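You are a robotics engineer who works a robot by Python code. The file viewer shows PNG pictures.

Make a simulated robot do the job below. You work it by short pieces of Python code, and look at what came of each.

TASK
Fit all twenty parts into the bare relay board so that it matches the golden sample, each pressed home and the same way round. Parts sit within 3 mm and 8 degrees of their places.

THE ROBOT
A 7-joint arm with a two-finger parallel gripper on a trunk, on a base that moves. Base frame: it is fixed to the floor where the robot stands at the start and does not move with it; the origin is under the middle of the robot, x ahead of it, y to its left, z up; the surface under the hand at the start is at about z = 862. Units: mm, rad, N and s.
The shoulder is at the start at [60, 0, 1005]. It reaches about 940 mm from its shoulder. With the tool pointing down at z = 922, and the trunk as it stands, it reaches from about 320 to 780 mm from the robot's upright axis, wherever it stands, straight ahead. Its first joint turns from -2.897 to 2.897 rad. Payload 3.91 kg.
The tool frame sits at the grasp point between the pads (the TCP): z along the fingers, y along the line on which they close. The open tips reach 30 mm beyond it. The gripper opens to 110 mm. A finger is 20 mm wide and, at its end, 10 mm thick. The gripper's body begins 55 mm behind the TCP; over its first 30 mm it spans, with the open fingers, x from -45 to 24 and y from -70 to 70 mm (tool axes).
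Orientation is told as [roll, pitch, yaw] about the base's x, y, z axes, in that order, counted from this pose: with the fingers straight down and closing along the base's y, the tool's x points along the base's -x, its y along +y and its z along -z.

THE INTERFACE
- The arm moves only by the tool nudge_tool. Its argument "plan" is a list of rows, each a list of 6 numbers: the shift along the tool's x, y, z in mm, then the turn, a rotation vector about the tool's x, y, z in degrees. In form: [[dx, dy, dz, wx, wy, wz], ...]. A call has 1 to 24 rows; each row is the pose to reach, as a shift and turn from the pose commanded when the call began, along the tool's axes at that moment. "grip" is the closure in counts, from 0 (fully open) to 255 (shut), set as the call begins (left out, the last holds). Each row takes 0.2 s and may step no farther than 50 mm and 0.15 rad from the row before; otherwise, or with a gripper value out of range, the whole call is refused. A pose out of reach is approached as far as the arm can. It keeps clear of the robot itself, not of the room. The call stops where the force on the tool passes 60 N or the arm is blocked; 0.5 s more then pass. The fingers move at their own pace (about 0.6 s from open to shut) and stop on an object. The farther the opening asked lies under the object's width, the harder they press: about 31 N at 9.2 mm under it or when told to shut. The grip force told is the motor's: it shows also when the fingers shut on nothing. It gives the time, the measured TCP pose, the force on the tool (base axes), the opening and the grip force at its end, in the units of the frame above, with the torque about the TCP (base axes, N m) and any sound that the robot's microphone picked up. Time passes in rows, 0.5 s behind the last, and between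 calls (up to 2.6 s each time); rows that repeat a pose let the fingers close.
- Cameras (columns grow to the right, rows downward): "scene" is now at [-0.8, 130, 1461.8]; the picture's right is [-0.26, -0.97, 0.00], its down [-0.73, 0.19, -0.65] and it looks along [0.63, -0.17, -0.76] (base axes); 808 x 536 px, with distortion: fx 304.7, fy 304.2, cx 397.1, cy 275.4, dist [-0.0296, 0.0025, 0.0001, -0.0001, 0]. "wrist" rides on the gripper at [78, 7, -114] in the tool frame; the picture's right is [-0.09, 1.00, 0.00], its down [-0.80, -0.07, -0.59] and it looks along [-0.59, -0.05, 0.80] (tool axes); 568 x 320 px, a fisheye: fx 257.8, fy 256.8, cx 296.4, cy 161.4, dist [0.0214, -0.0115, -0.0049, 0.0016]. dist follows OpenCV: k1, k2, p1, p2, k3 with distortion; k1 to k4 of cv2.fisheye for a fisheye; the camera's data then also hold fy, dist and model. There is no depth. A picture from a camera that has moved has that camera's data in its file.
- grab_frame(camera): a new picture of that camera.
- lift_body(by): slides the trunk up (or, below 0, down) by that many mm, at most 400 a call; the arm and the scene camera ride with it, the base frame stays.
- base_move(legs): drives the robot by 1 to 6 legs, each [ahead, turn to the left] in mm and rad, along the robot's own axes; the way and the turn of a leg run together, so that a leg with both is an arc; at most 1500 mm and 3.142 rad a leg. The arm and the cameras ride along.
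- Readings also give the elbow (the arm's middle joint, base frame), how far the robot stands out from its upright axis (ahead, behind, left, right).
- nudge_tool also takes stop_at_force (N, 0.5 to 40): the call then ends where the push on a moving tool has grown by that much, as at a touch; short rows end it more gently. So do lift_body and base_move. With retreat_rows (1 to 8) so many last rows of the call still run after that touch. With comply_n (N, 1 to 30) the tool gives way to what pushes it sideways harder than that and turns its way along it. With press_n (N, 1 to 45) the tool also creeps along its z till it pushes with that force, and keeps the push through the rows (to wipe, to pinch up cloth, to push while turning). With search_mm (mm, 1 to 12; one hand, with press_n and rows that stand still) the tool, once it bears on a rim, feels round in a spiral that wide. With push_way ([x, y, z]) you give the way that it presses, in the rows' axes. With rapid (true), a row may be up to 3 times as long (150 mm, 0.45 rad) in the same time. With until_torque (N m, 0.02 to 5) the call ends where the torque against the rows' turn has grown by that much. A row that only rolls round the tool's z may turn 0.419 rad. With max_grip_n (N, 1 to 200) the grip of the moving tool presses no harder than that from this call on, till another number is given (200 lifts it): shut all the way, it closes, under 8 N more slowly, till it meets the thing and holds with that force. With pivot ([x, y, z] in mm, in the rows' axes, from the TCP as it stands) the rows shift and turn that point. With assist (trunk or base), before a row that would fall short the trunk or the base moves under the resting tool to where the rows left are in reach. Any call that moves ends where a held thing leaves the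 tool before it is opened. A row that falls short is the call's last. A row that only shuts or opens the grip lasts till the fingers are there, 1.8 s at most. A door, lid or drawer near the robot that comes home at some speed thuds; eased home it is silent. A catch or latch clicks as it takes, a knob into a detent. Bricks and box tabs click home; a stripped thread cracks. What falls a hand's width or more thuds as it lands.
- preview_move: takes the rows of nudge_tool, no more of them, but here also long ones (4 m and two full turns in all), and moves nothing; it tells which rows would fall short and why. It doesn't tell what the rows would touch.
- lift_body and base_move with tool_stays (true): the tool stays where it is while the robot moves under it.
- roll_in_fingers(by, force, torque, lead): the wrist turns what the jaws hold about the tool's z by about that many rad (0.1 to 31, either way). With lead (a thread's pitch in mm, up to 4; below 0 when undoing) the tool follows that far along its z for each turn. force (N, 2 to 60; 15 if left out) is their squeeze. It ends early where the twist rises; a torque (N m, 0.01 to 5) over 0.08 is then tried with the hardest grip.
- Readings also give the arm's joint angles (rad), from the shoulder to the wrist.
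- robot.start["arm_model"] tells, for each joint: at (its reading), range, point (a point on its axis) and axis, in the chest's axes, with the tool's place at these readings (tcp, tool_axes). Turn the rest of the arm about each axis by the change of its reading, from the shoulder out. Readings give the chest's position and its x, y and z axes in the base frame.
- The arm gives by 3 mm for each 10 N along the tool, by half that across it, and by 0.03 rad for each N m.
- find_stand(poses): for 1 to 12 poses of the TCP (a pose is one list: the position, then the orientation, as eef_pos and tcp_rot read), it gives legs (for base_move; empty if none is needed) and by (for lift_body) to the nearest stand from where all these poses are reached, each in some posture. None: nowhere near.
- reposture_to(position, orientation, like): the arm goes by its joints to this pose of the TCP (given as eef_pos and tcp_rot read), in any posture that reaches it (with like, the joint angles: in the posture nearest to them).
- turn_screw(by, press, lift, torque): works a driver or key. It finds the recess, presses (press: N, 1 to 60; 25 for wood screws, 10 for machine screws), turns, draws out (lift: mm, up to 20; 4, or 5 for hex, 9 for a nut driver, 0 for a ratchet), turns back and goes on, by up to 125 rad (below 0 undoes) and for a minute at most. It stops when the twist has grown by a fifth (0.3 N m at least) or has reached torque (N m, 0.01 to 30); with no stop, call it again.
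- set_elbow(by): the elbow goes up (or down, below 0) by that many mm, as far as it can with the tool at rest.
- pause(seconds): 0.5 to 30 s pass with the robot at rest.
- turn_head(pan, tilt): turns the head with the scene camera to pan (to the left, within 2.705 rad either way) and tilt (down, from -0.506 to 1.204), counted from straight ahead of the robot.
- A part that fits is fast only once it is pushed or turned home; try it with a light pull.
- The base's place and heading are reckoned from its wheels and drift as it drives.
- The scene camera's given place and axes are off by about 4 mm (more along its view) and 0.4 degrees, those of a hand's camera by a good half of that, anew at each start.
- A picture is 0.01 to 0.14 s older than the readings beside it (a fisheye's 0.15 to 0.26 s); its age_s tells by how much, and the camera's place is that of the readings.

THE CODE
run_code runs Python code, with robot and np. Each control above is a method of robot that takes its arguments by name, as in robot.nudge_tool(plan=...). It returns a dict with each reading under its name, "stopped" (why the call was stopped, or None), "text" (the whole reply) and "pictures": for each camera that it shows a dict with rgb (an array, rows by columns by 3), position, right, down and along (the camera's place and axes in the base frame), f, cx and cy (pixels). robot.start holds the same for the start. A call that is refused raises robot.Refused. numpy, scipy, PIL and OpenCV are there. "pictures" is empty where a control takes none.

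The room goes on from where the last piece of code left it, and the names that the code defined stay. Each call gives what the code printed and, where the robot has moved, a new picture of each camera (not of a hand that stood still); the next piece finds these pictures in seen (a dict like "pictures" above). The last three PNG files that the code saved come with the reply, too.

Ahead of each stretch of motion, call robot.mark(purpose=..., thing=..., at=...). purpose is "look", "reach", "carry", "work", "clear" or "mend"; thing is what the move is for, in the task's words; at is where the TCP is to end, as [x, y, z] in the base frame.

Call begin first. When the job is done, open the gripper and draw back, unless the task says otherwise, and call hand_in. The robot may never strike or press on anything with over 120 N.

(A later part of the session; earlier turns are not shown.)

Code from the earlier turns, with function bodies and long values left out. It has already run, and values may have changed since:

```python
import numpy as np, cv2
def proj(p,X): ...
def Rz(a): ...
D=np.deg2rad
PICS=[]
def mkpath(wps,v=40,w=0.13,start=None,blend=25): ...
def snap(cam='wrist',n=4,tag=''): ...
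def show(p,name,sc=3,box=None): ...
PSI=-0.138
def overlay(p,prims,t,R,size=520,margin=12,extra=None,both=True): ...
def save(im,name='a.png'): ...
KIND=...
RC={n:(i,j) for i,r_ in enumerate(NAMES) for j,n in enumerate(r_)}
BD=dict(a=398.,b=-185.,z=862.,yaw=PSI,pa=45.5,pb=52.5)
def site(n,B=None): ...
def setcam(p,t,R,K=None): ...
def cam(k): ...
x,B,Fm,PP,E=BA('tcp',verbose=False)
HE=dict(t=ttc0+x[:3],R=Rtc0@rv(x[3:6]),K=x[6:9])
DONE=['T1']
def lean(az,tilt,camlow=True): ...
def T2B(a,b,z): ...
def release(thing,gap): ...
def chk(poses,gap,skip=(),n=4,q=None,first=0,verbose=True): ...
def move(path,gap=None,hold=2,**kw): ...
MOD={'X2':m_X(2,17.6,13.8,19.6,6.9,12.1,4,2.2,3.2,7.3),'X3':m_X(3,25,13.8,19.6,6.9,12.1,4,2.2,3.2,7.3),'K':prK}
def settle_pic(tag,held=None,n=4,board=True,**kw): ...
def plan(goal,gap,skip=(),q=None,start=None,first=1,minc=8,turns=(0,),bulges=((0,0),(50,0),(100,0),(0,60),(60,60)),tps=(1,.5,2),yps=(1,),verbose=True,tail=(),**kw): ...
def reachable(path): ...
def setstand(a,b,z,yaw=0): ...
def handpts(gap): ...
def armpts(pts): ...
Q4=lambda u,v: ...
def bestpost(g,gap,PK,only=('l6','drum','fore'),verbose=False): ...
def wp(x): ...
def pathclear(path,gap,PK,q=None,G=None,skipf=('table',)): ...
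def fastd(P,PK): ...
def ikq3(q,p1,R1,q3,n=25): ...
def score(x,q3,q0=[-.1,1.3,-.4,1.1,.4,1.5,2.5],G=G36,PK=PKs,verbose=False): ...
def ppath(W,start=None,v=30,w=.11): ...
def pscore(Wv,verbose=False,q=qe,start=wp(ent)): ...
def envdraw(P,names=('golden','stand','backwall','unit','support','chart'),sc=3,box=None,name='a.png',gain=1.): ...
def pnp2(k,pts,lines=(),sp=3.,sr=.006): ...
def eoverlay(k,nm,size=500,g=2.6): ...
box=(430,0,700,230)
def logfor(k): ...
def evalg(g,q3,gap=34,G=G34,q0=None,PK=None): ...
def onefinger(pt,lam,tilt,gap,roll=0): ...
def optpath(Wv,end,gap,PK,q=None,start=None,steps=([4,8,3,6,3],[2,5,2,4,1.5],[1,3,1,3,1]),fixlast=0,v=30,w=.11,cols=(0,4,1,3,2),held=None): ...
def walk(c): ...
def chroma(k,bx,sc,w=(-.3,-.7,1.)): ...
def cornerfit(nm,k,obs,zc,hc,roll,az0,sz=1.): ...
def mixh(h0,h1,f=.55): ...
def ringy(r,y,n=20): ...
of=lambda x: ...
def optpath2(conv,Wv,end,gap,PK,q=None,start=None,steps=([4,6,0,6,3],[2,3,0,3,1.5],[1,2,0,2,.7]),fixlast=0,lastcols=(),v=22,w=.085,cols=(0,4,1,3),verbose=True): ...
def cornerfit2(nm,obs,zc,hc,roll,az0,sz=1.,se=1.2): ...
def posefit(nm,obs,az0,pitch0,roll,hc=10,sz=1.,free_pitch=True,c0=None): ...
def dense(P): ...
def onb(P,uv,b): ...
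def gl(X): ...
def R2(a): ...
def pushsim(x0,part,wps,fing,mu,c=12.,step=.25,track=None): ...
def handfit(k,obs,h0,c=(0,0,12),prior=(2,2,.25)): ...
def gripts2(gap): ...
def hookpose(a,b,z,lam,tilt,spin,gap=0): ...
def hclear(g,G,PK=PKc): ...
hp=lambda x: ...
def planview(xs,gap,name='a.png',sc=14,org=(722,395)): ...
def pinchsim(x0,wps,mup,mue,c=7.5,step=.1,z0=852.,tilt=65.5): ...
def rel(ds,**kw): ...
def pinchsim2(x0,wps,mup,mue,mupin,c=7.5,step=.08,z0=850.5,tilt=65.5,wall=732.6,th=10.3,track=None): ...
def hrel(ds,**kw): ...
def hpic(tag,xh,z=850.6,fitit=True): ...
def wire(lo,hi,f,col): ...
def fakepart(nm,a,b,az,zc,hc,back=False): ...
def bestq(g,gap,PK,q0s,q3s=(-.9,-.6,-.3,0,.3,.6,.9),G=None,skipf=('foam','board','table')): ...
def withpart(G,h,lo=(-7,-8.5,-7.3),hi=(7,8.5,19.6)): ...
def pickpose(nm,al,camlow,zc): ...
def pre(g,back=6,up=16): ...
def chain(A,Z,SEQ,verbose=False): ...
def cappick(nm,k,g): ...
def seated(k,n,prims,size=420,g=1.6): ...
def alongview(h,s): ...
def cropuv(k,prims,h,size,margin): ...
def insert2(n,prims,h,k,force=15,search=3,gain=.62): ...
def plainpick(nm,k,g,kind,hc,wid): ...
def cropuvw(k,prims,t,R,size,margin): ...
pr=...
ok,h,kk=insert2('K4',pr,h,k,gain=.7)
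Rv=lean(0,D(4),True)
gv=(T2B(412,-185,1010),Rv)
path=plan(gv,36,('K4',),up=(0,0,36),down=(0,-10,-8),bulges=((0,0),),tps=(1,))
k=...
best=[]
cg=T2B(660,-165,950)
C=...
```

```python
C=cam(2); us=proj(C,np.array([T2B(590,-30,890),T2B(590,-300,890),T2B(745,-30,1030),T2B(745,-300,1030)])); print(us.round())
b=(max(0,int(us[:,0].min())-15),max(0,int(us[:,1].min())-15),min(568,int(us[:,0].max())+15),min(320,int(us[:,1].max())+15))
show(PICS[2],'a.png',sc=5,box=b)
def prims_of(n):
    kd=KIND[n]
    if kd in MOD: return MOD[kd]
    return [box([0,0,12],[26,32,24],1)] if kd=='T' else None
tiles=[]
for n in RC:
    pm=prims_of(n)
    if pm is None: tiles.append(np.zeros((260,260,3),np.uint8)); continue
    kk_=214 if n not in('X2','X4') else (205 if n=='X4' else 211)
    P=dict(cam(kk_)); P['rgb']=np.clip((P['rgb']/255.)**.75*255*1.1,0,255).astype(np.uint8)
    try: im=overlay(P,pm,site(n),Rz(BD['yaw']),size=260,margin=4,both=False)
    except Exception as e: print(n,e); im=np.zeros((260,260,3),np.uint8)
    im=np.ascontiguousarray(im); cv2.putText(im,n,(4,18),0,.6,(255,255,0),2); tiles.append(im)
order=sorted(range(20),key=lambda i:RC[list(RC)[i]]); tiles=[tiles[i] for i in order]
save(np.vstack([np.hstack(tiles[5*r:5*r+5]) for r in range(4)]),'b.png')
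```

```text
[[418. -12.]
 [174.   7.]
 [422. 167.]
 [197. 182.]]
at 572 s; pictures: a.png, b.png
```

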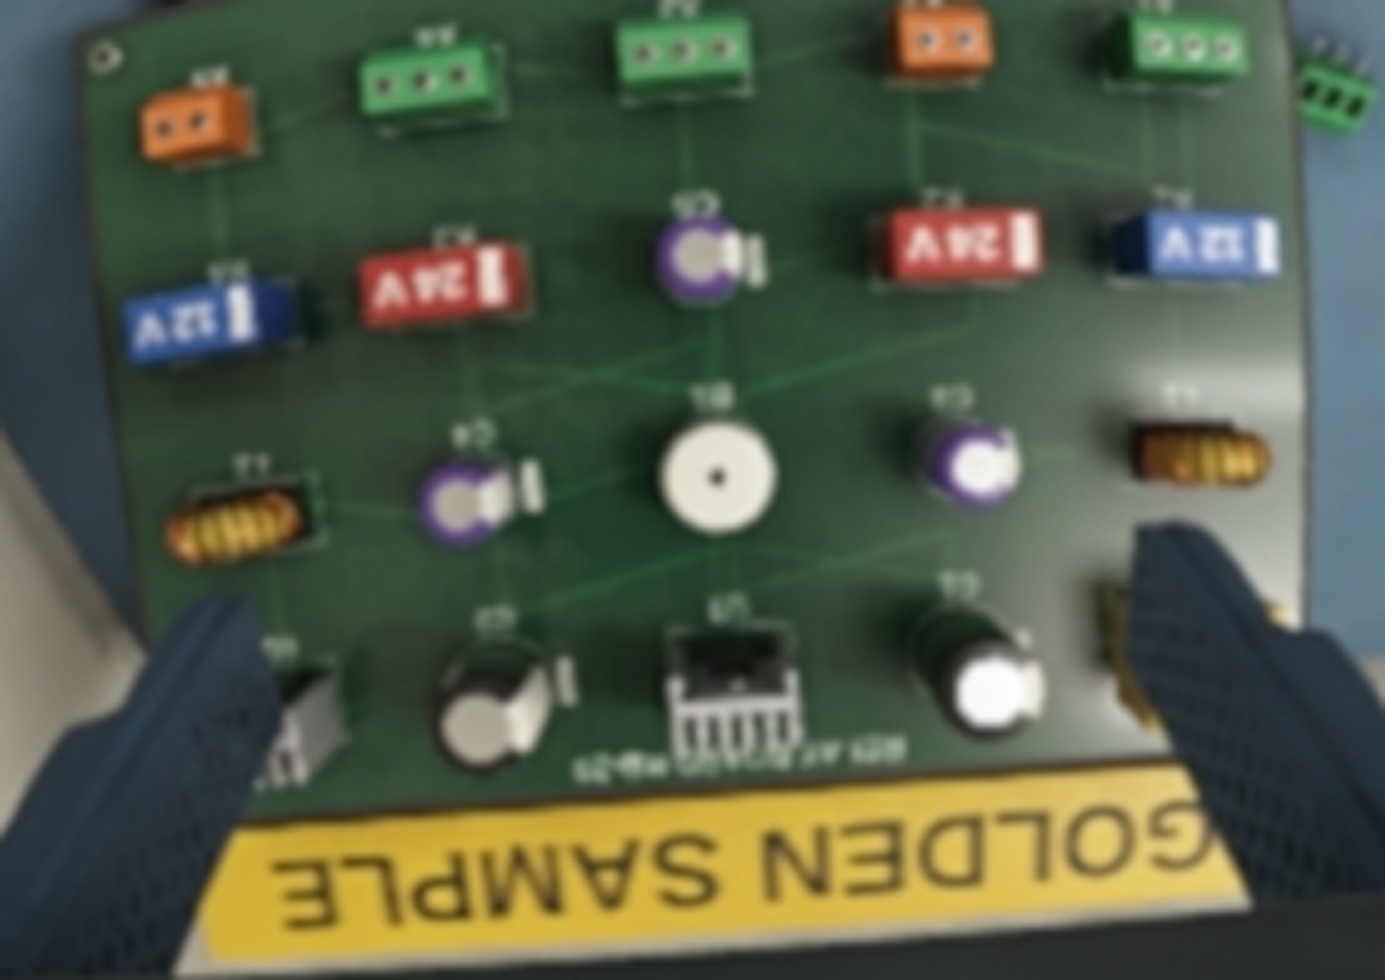

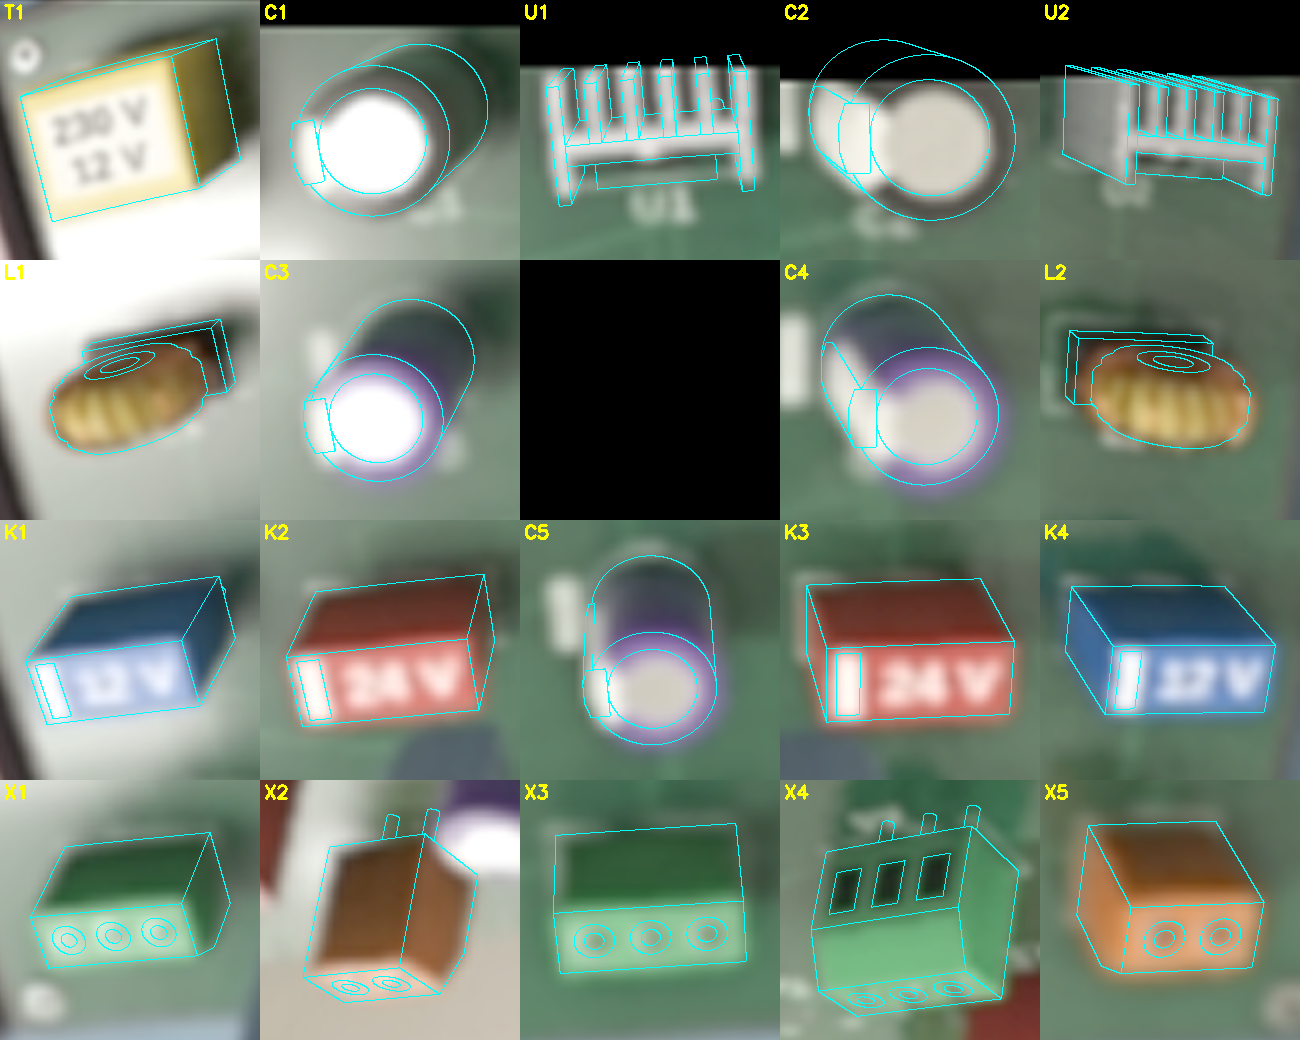

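```python
def rect(k,n,z,r,sc=12):
    g_=np.arange(-r-4,r+4,1/sc); X=np.stack(np.broadcast_arrays(-g_[:,None],-g_[None,:],z),-1)@Rz(BD['yaw']).T+site(n)
    uv=proj(cam(k),X).astype(np.float32); im=cv2.remap(PICS[k]['rgb'].astype(np.float32),uv[...,0],uv[...,1],cv2.INTER_CUBIC)
    im=(np.clip(im/np.percentile(im,99.5),0,1)**.9*255).astype(np.uint8); c=int((r+4)*sc)
    cv2.circle(im,(c,c),int(r*sc),(0,255,255),1)
    for a in(-16,-8,0,8,16): cv2.line(im,(int(c-(r+.5)*sc*np.cos(D(a))),int(c+(r+.5)*sc*np.sin(D(a)))),(int(c-(r+3.5)*sc*np.cos(D(a))),int(c+(r+3.5)*sc*np.sin(D(a)))),(255,0,0) if a else (255,255,0),1)
    im=cv2.resize(im,(300,300)); cv2.putText(im,'%s %d'%(n,k),(4,18),0,.6,(255,255,0),2); return im
rows_=[]
for k_ in(214,211,213):
    rows_.append(np.hstack([rect(k_,n,z,r) for n,z,r in(('C1',31.6,11),('C2',31.6,11),('C3',24,8),('C4',24,8),('C5',24,8))]))
save(np.vstack(rows_),'a.png')
P=PICS[156]; show(P,'b.png',sc=8,box=(415,220,540,330))
```

```text
at 572 s; pictures: a.png, b.png
```

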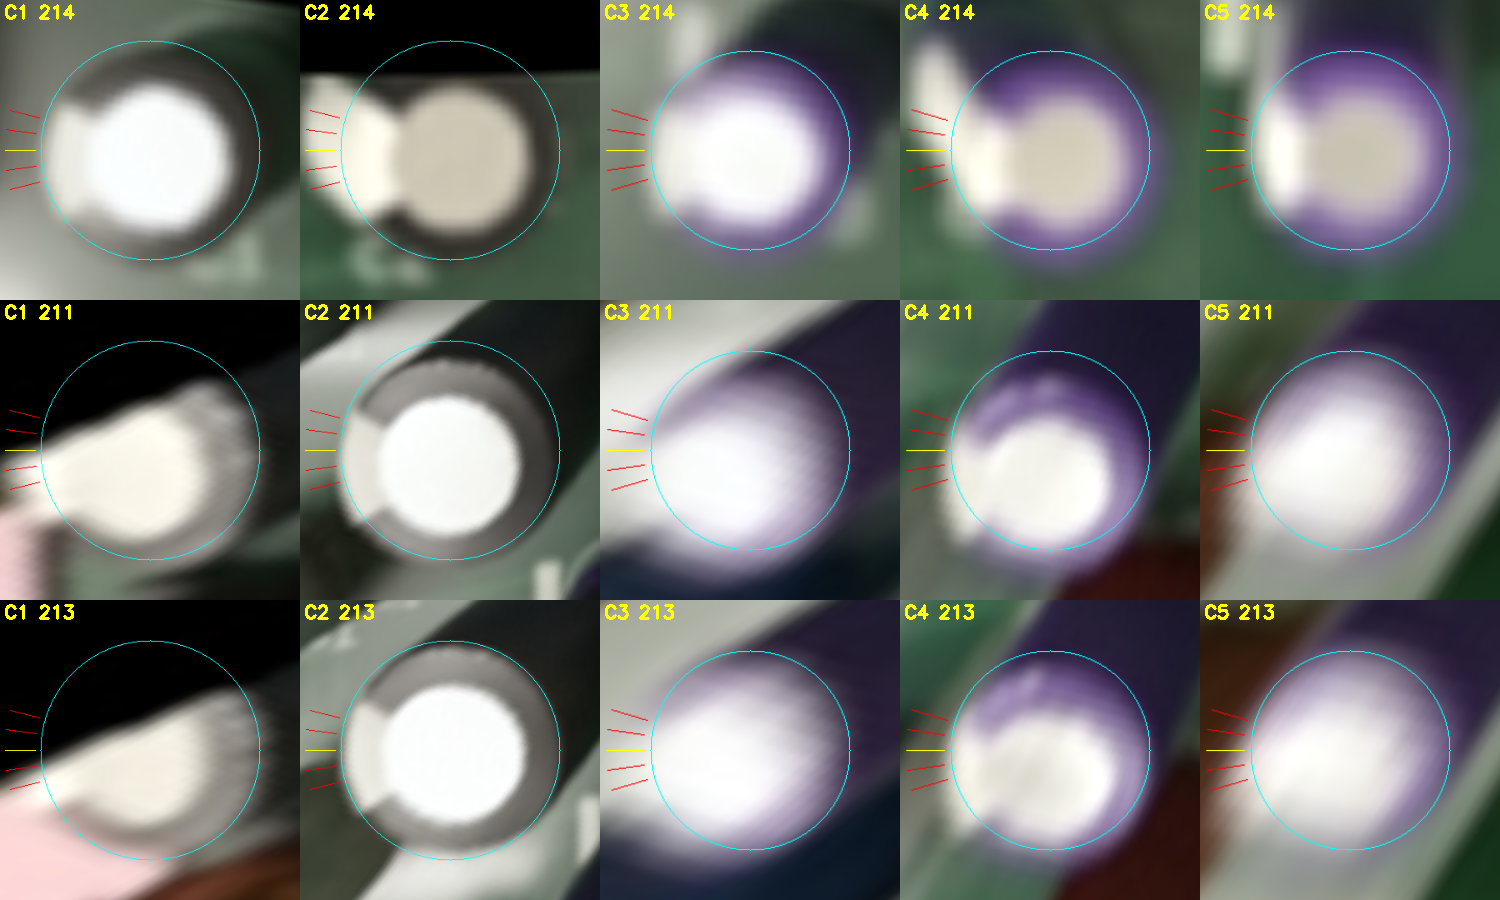

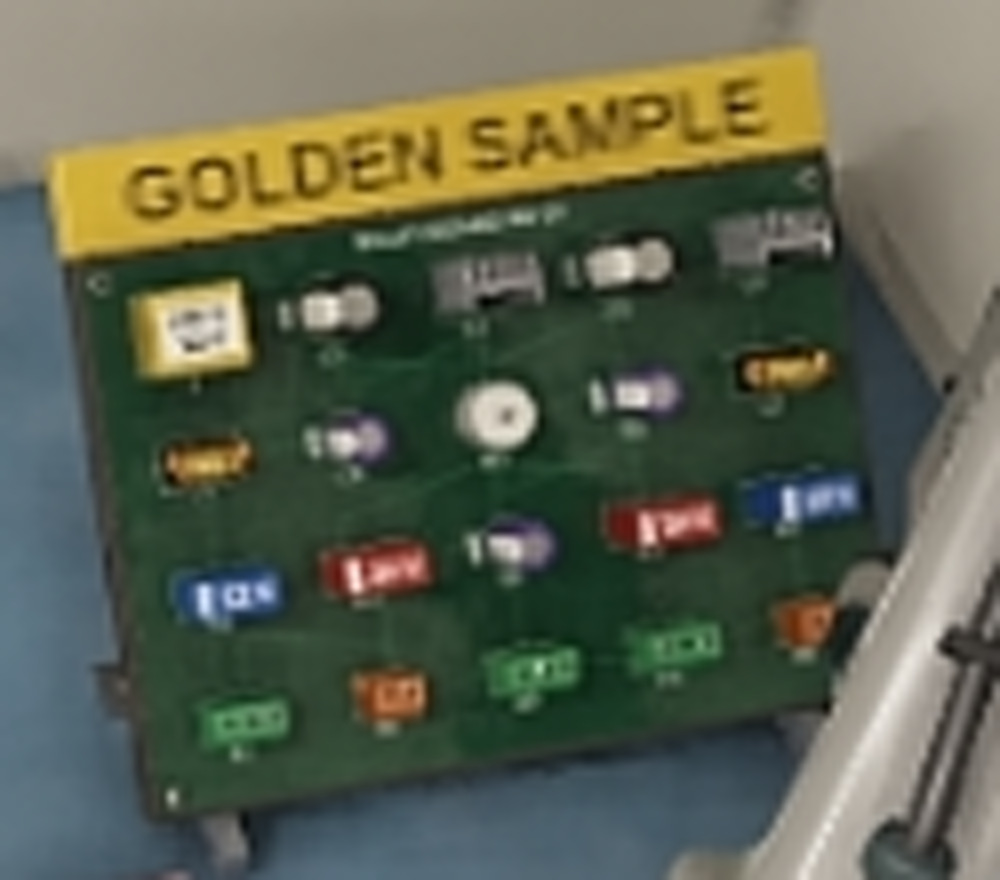

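```python
gf=(T2B(350,110,1060),Rz(D(35))@Rv)
path=mkpath([gf],v=40); c=chk(path,110); print(c,chk.mar)
if c>20 and chk.mar>.05 and reachable(path):
    robot.mark(purpose='clear',thing='finished relay board',at=list(gf[0]))
    move(path,gap=110,hold=2)
    S=snap('scene',n=16,tag='final'); show(S,'a.png',sc=8,box=(335,150,545,330))
    W=snap(n=8,tag='final wrist'); show(W,'b.png',sc=3)
    show(PICS[1],'c.png',sc=2)
```

```text
clear 9 rows [(85.9, 'finger', 'L1', 0), (93.1, 'finger', 'C4', 0), (94.0, 'finger', 'C2', 0), (94.4, 'finger', 'K1', 0)] arm [(161.8, 'arm', 'platform', 0)] 
   q end [-0.863  0.59  -0.811  1.912  0.487  0.924  2.337] min margin 0.65 (j4) elbow [  97.  154. 1464.] max dq 0.09
85.9 0.6514967355394266
t 574.1 pos [356.7, 62.1, 1061.0] rot [-0.001, -0.067, -2.673] F [0.34, -0.14, -0.1] T [-0.04, 0.01, -0.02] gap 109.6 gf 0.0 stop None
   q [-0.876, 0.59, -0.824, 1.918, 0.494, 0.925, 2.339] elbow [90.3, 157.9, 1464.8]
   >> joints allow a turn about the tool's z of: [1.222, -6.283]
pic 215 scene final
pic 216 wrist final wrist
at 574 s; pictures: scene, wrist, a.png, b.png, c.png
```

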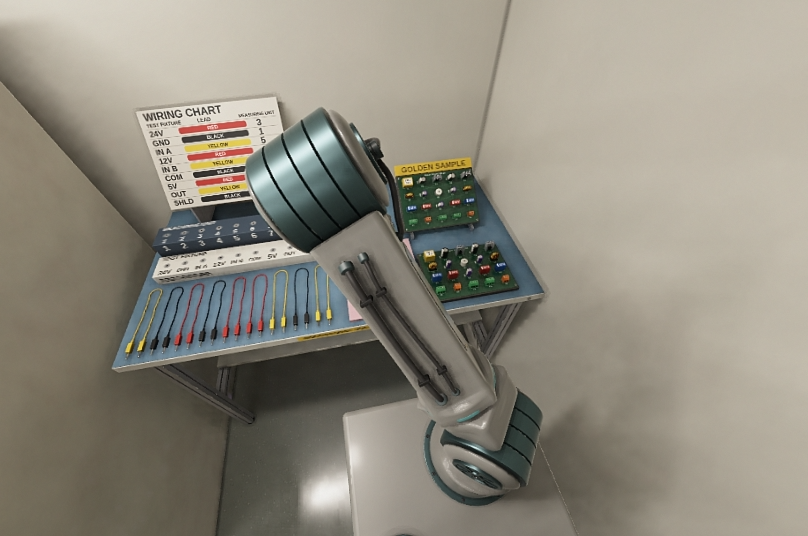

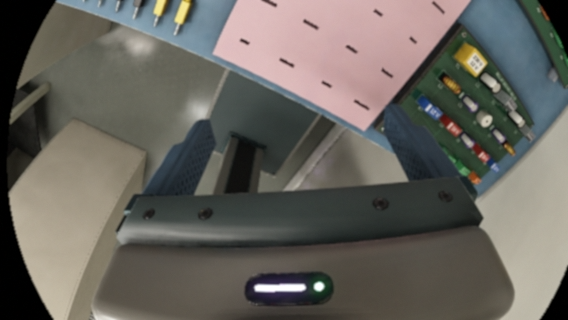

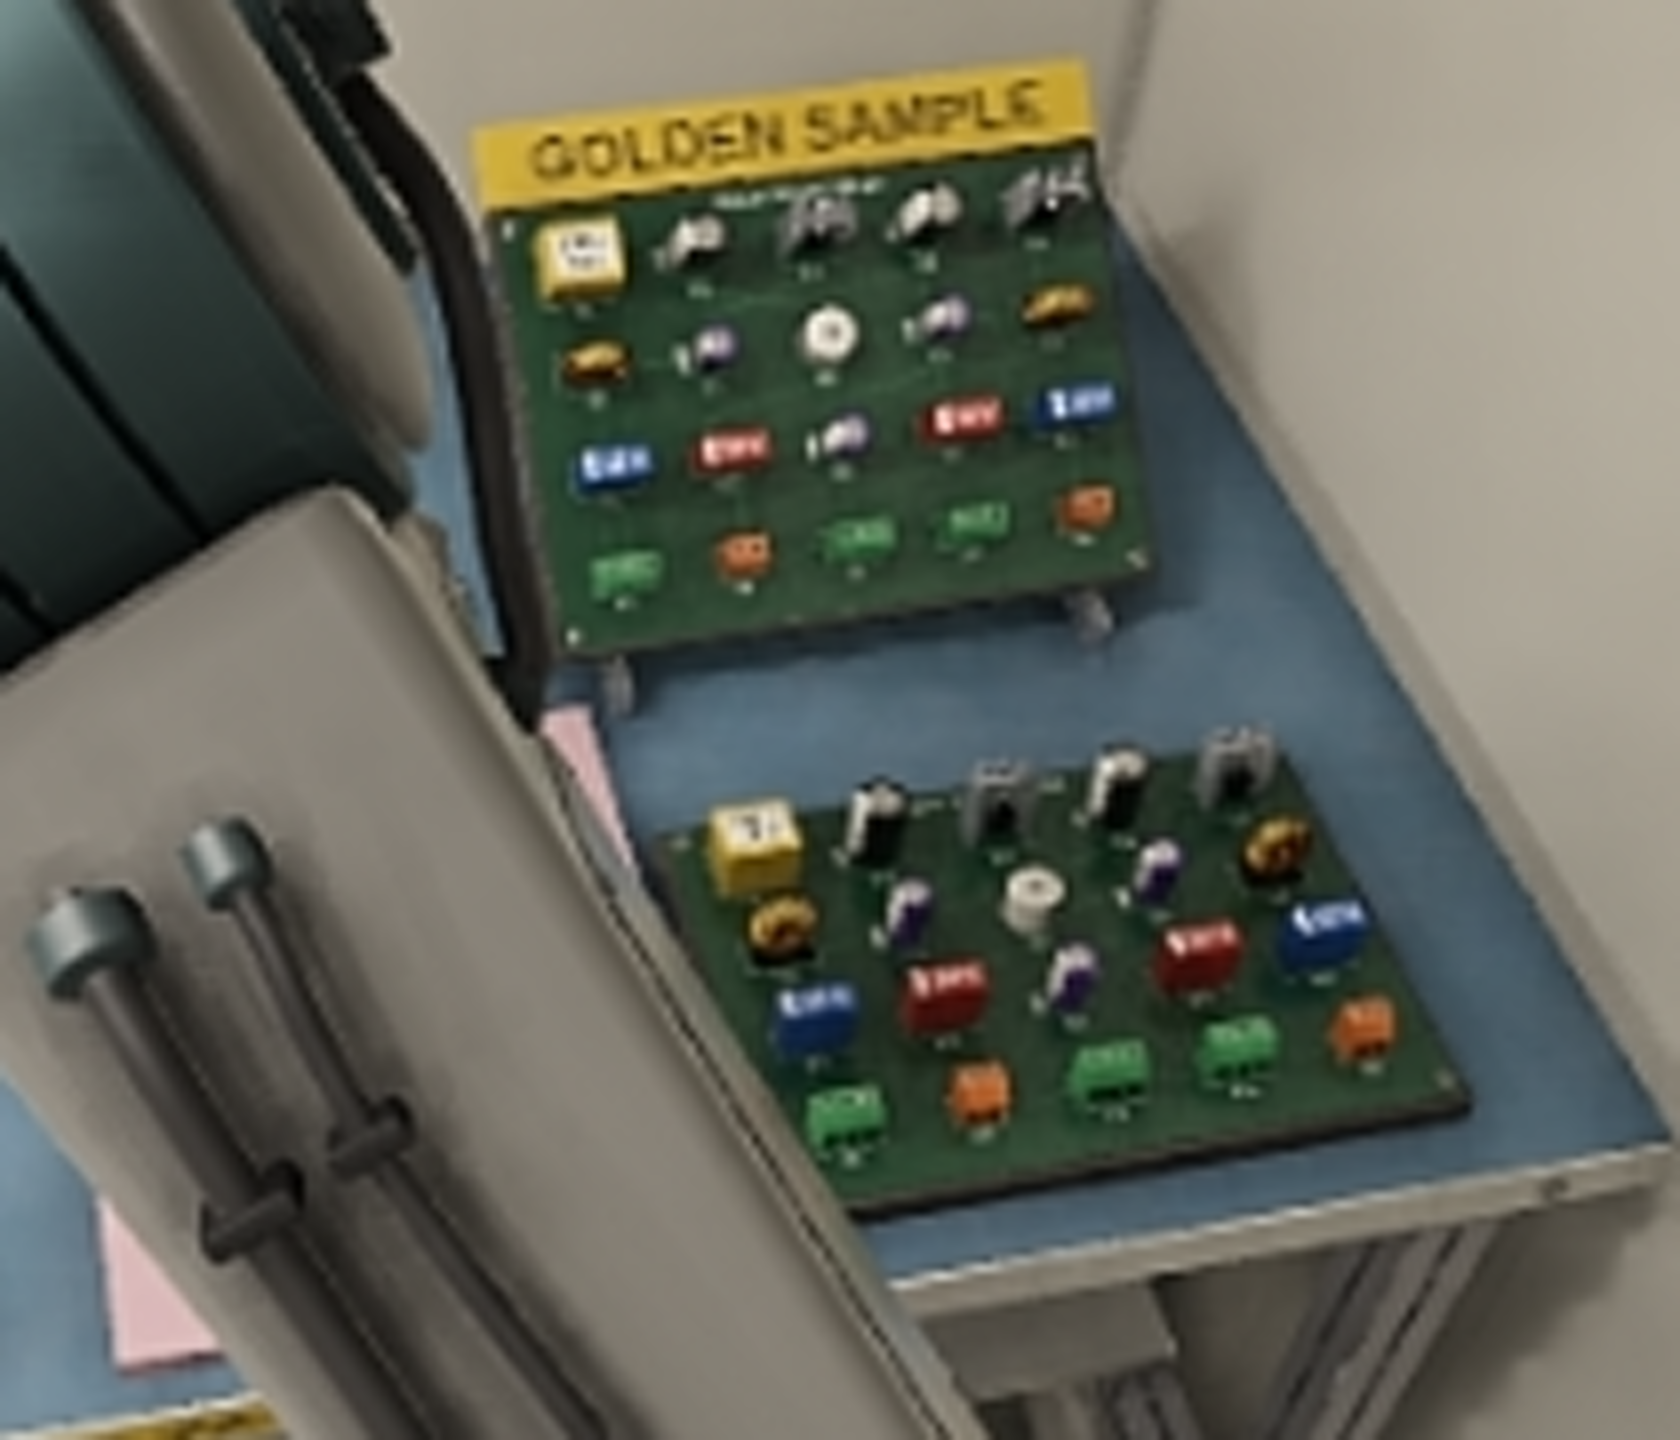

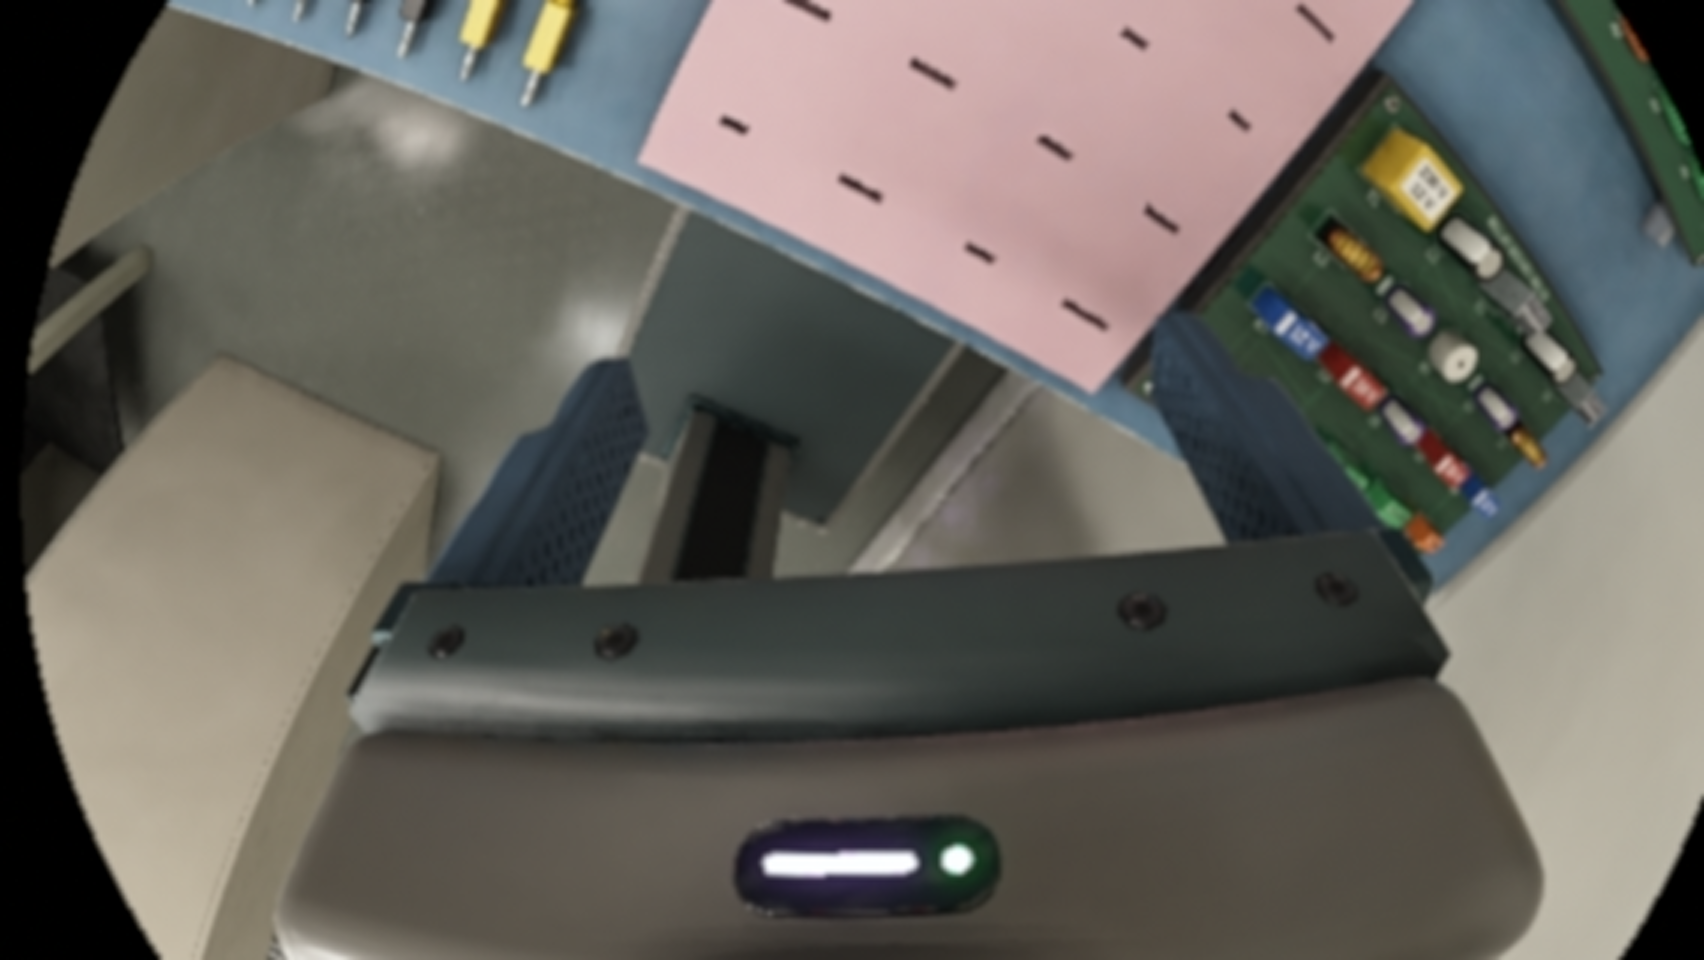

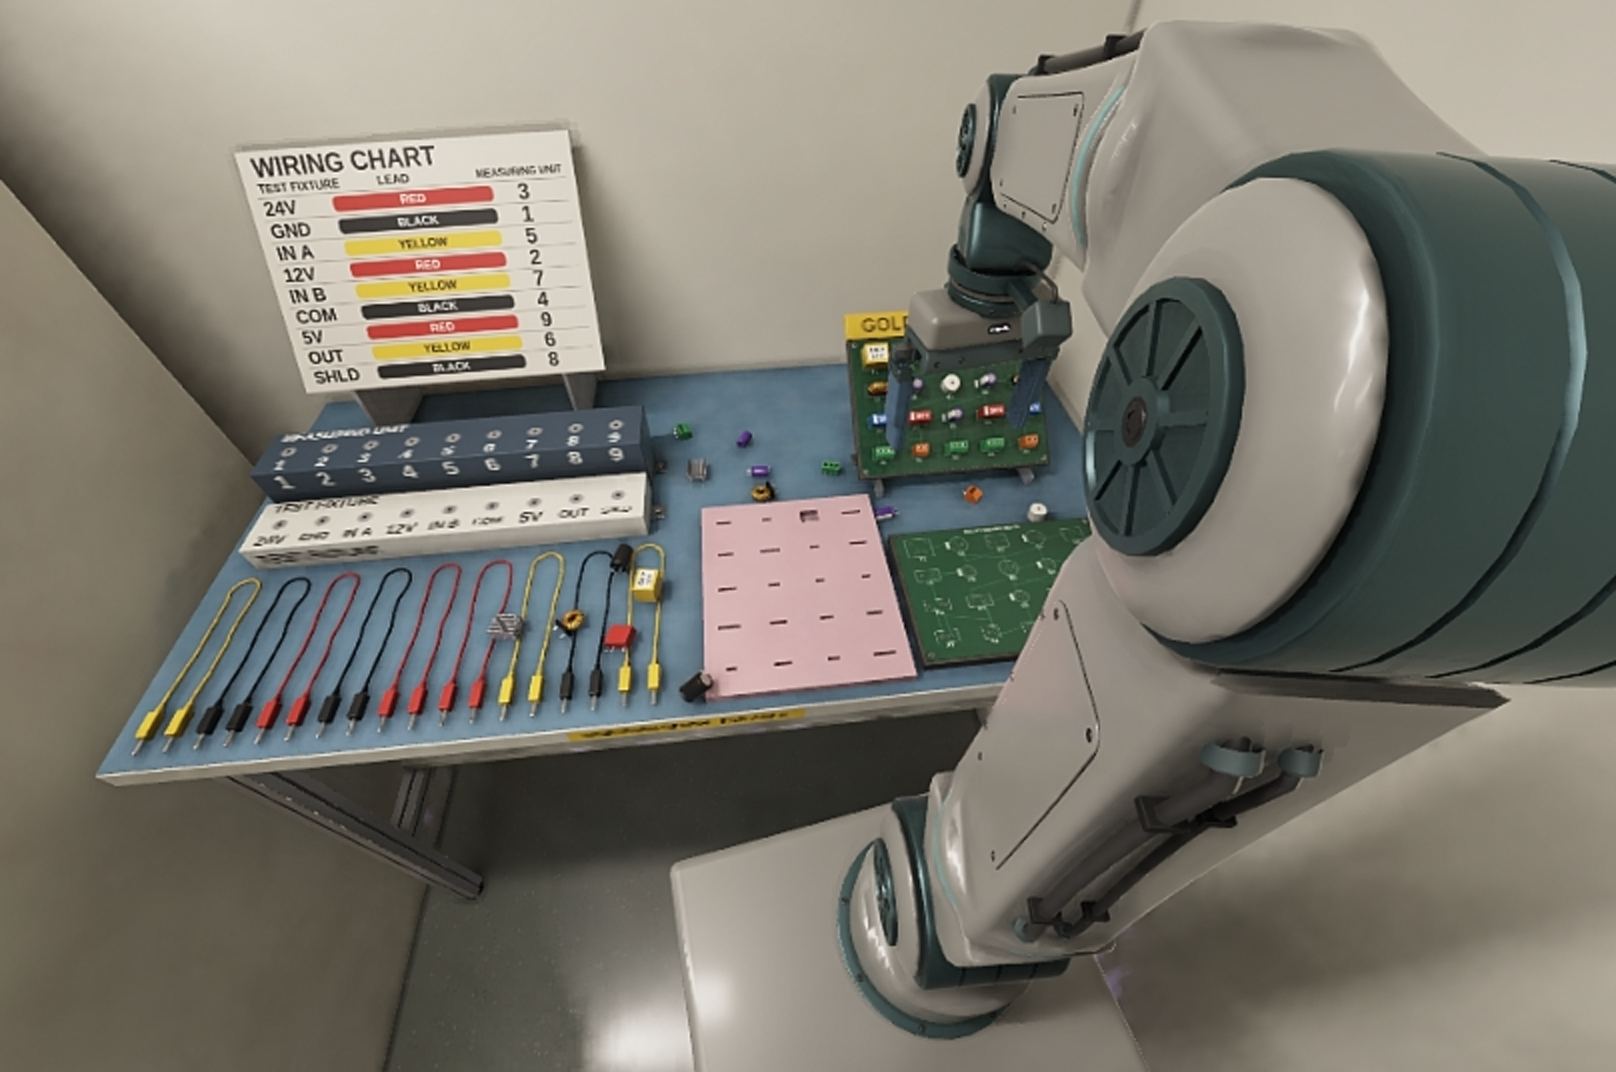

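Request:
hand_in()

```text
Handed in.
```

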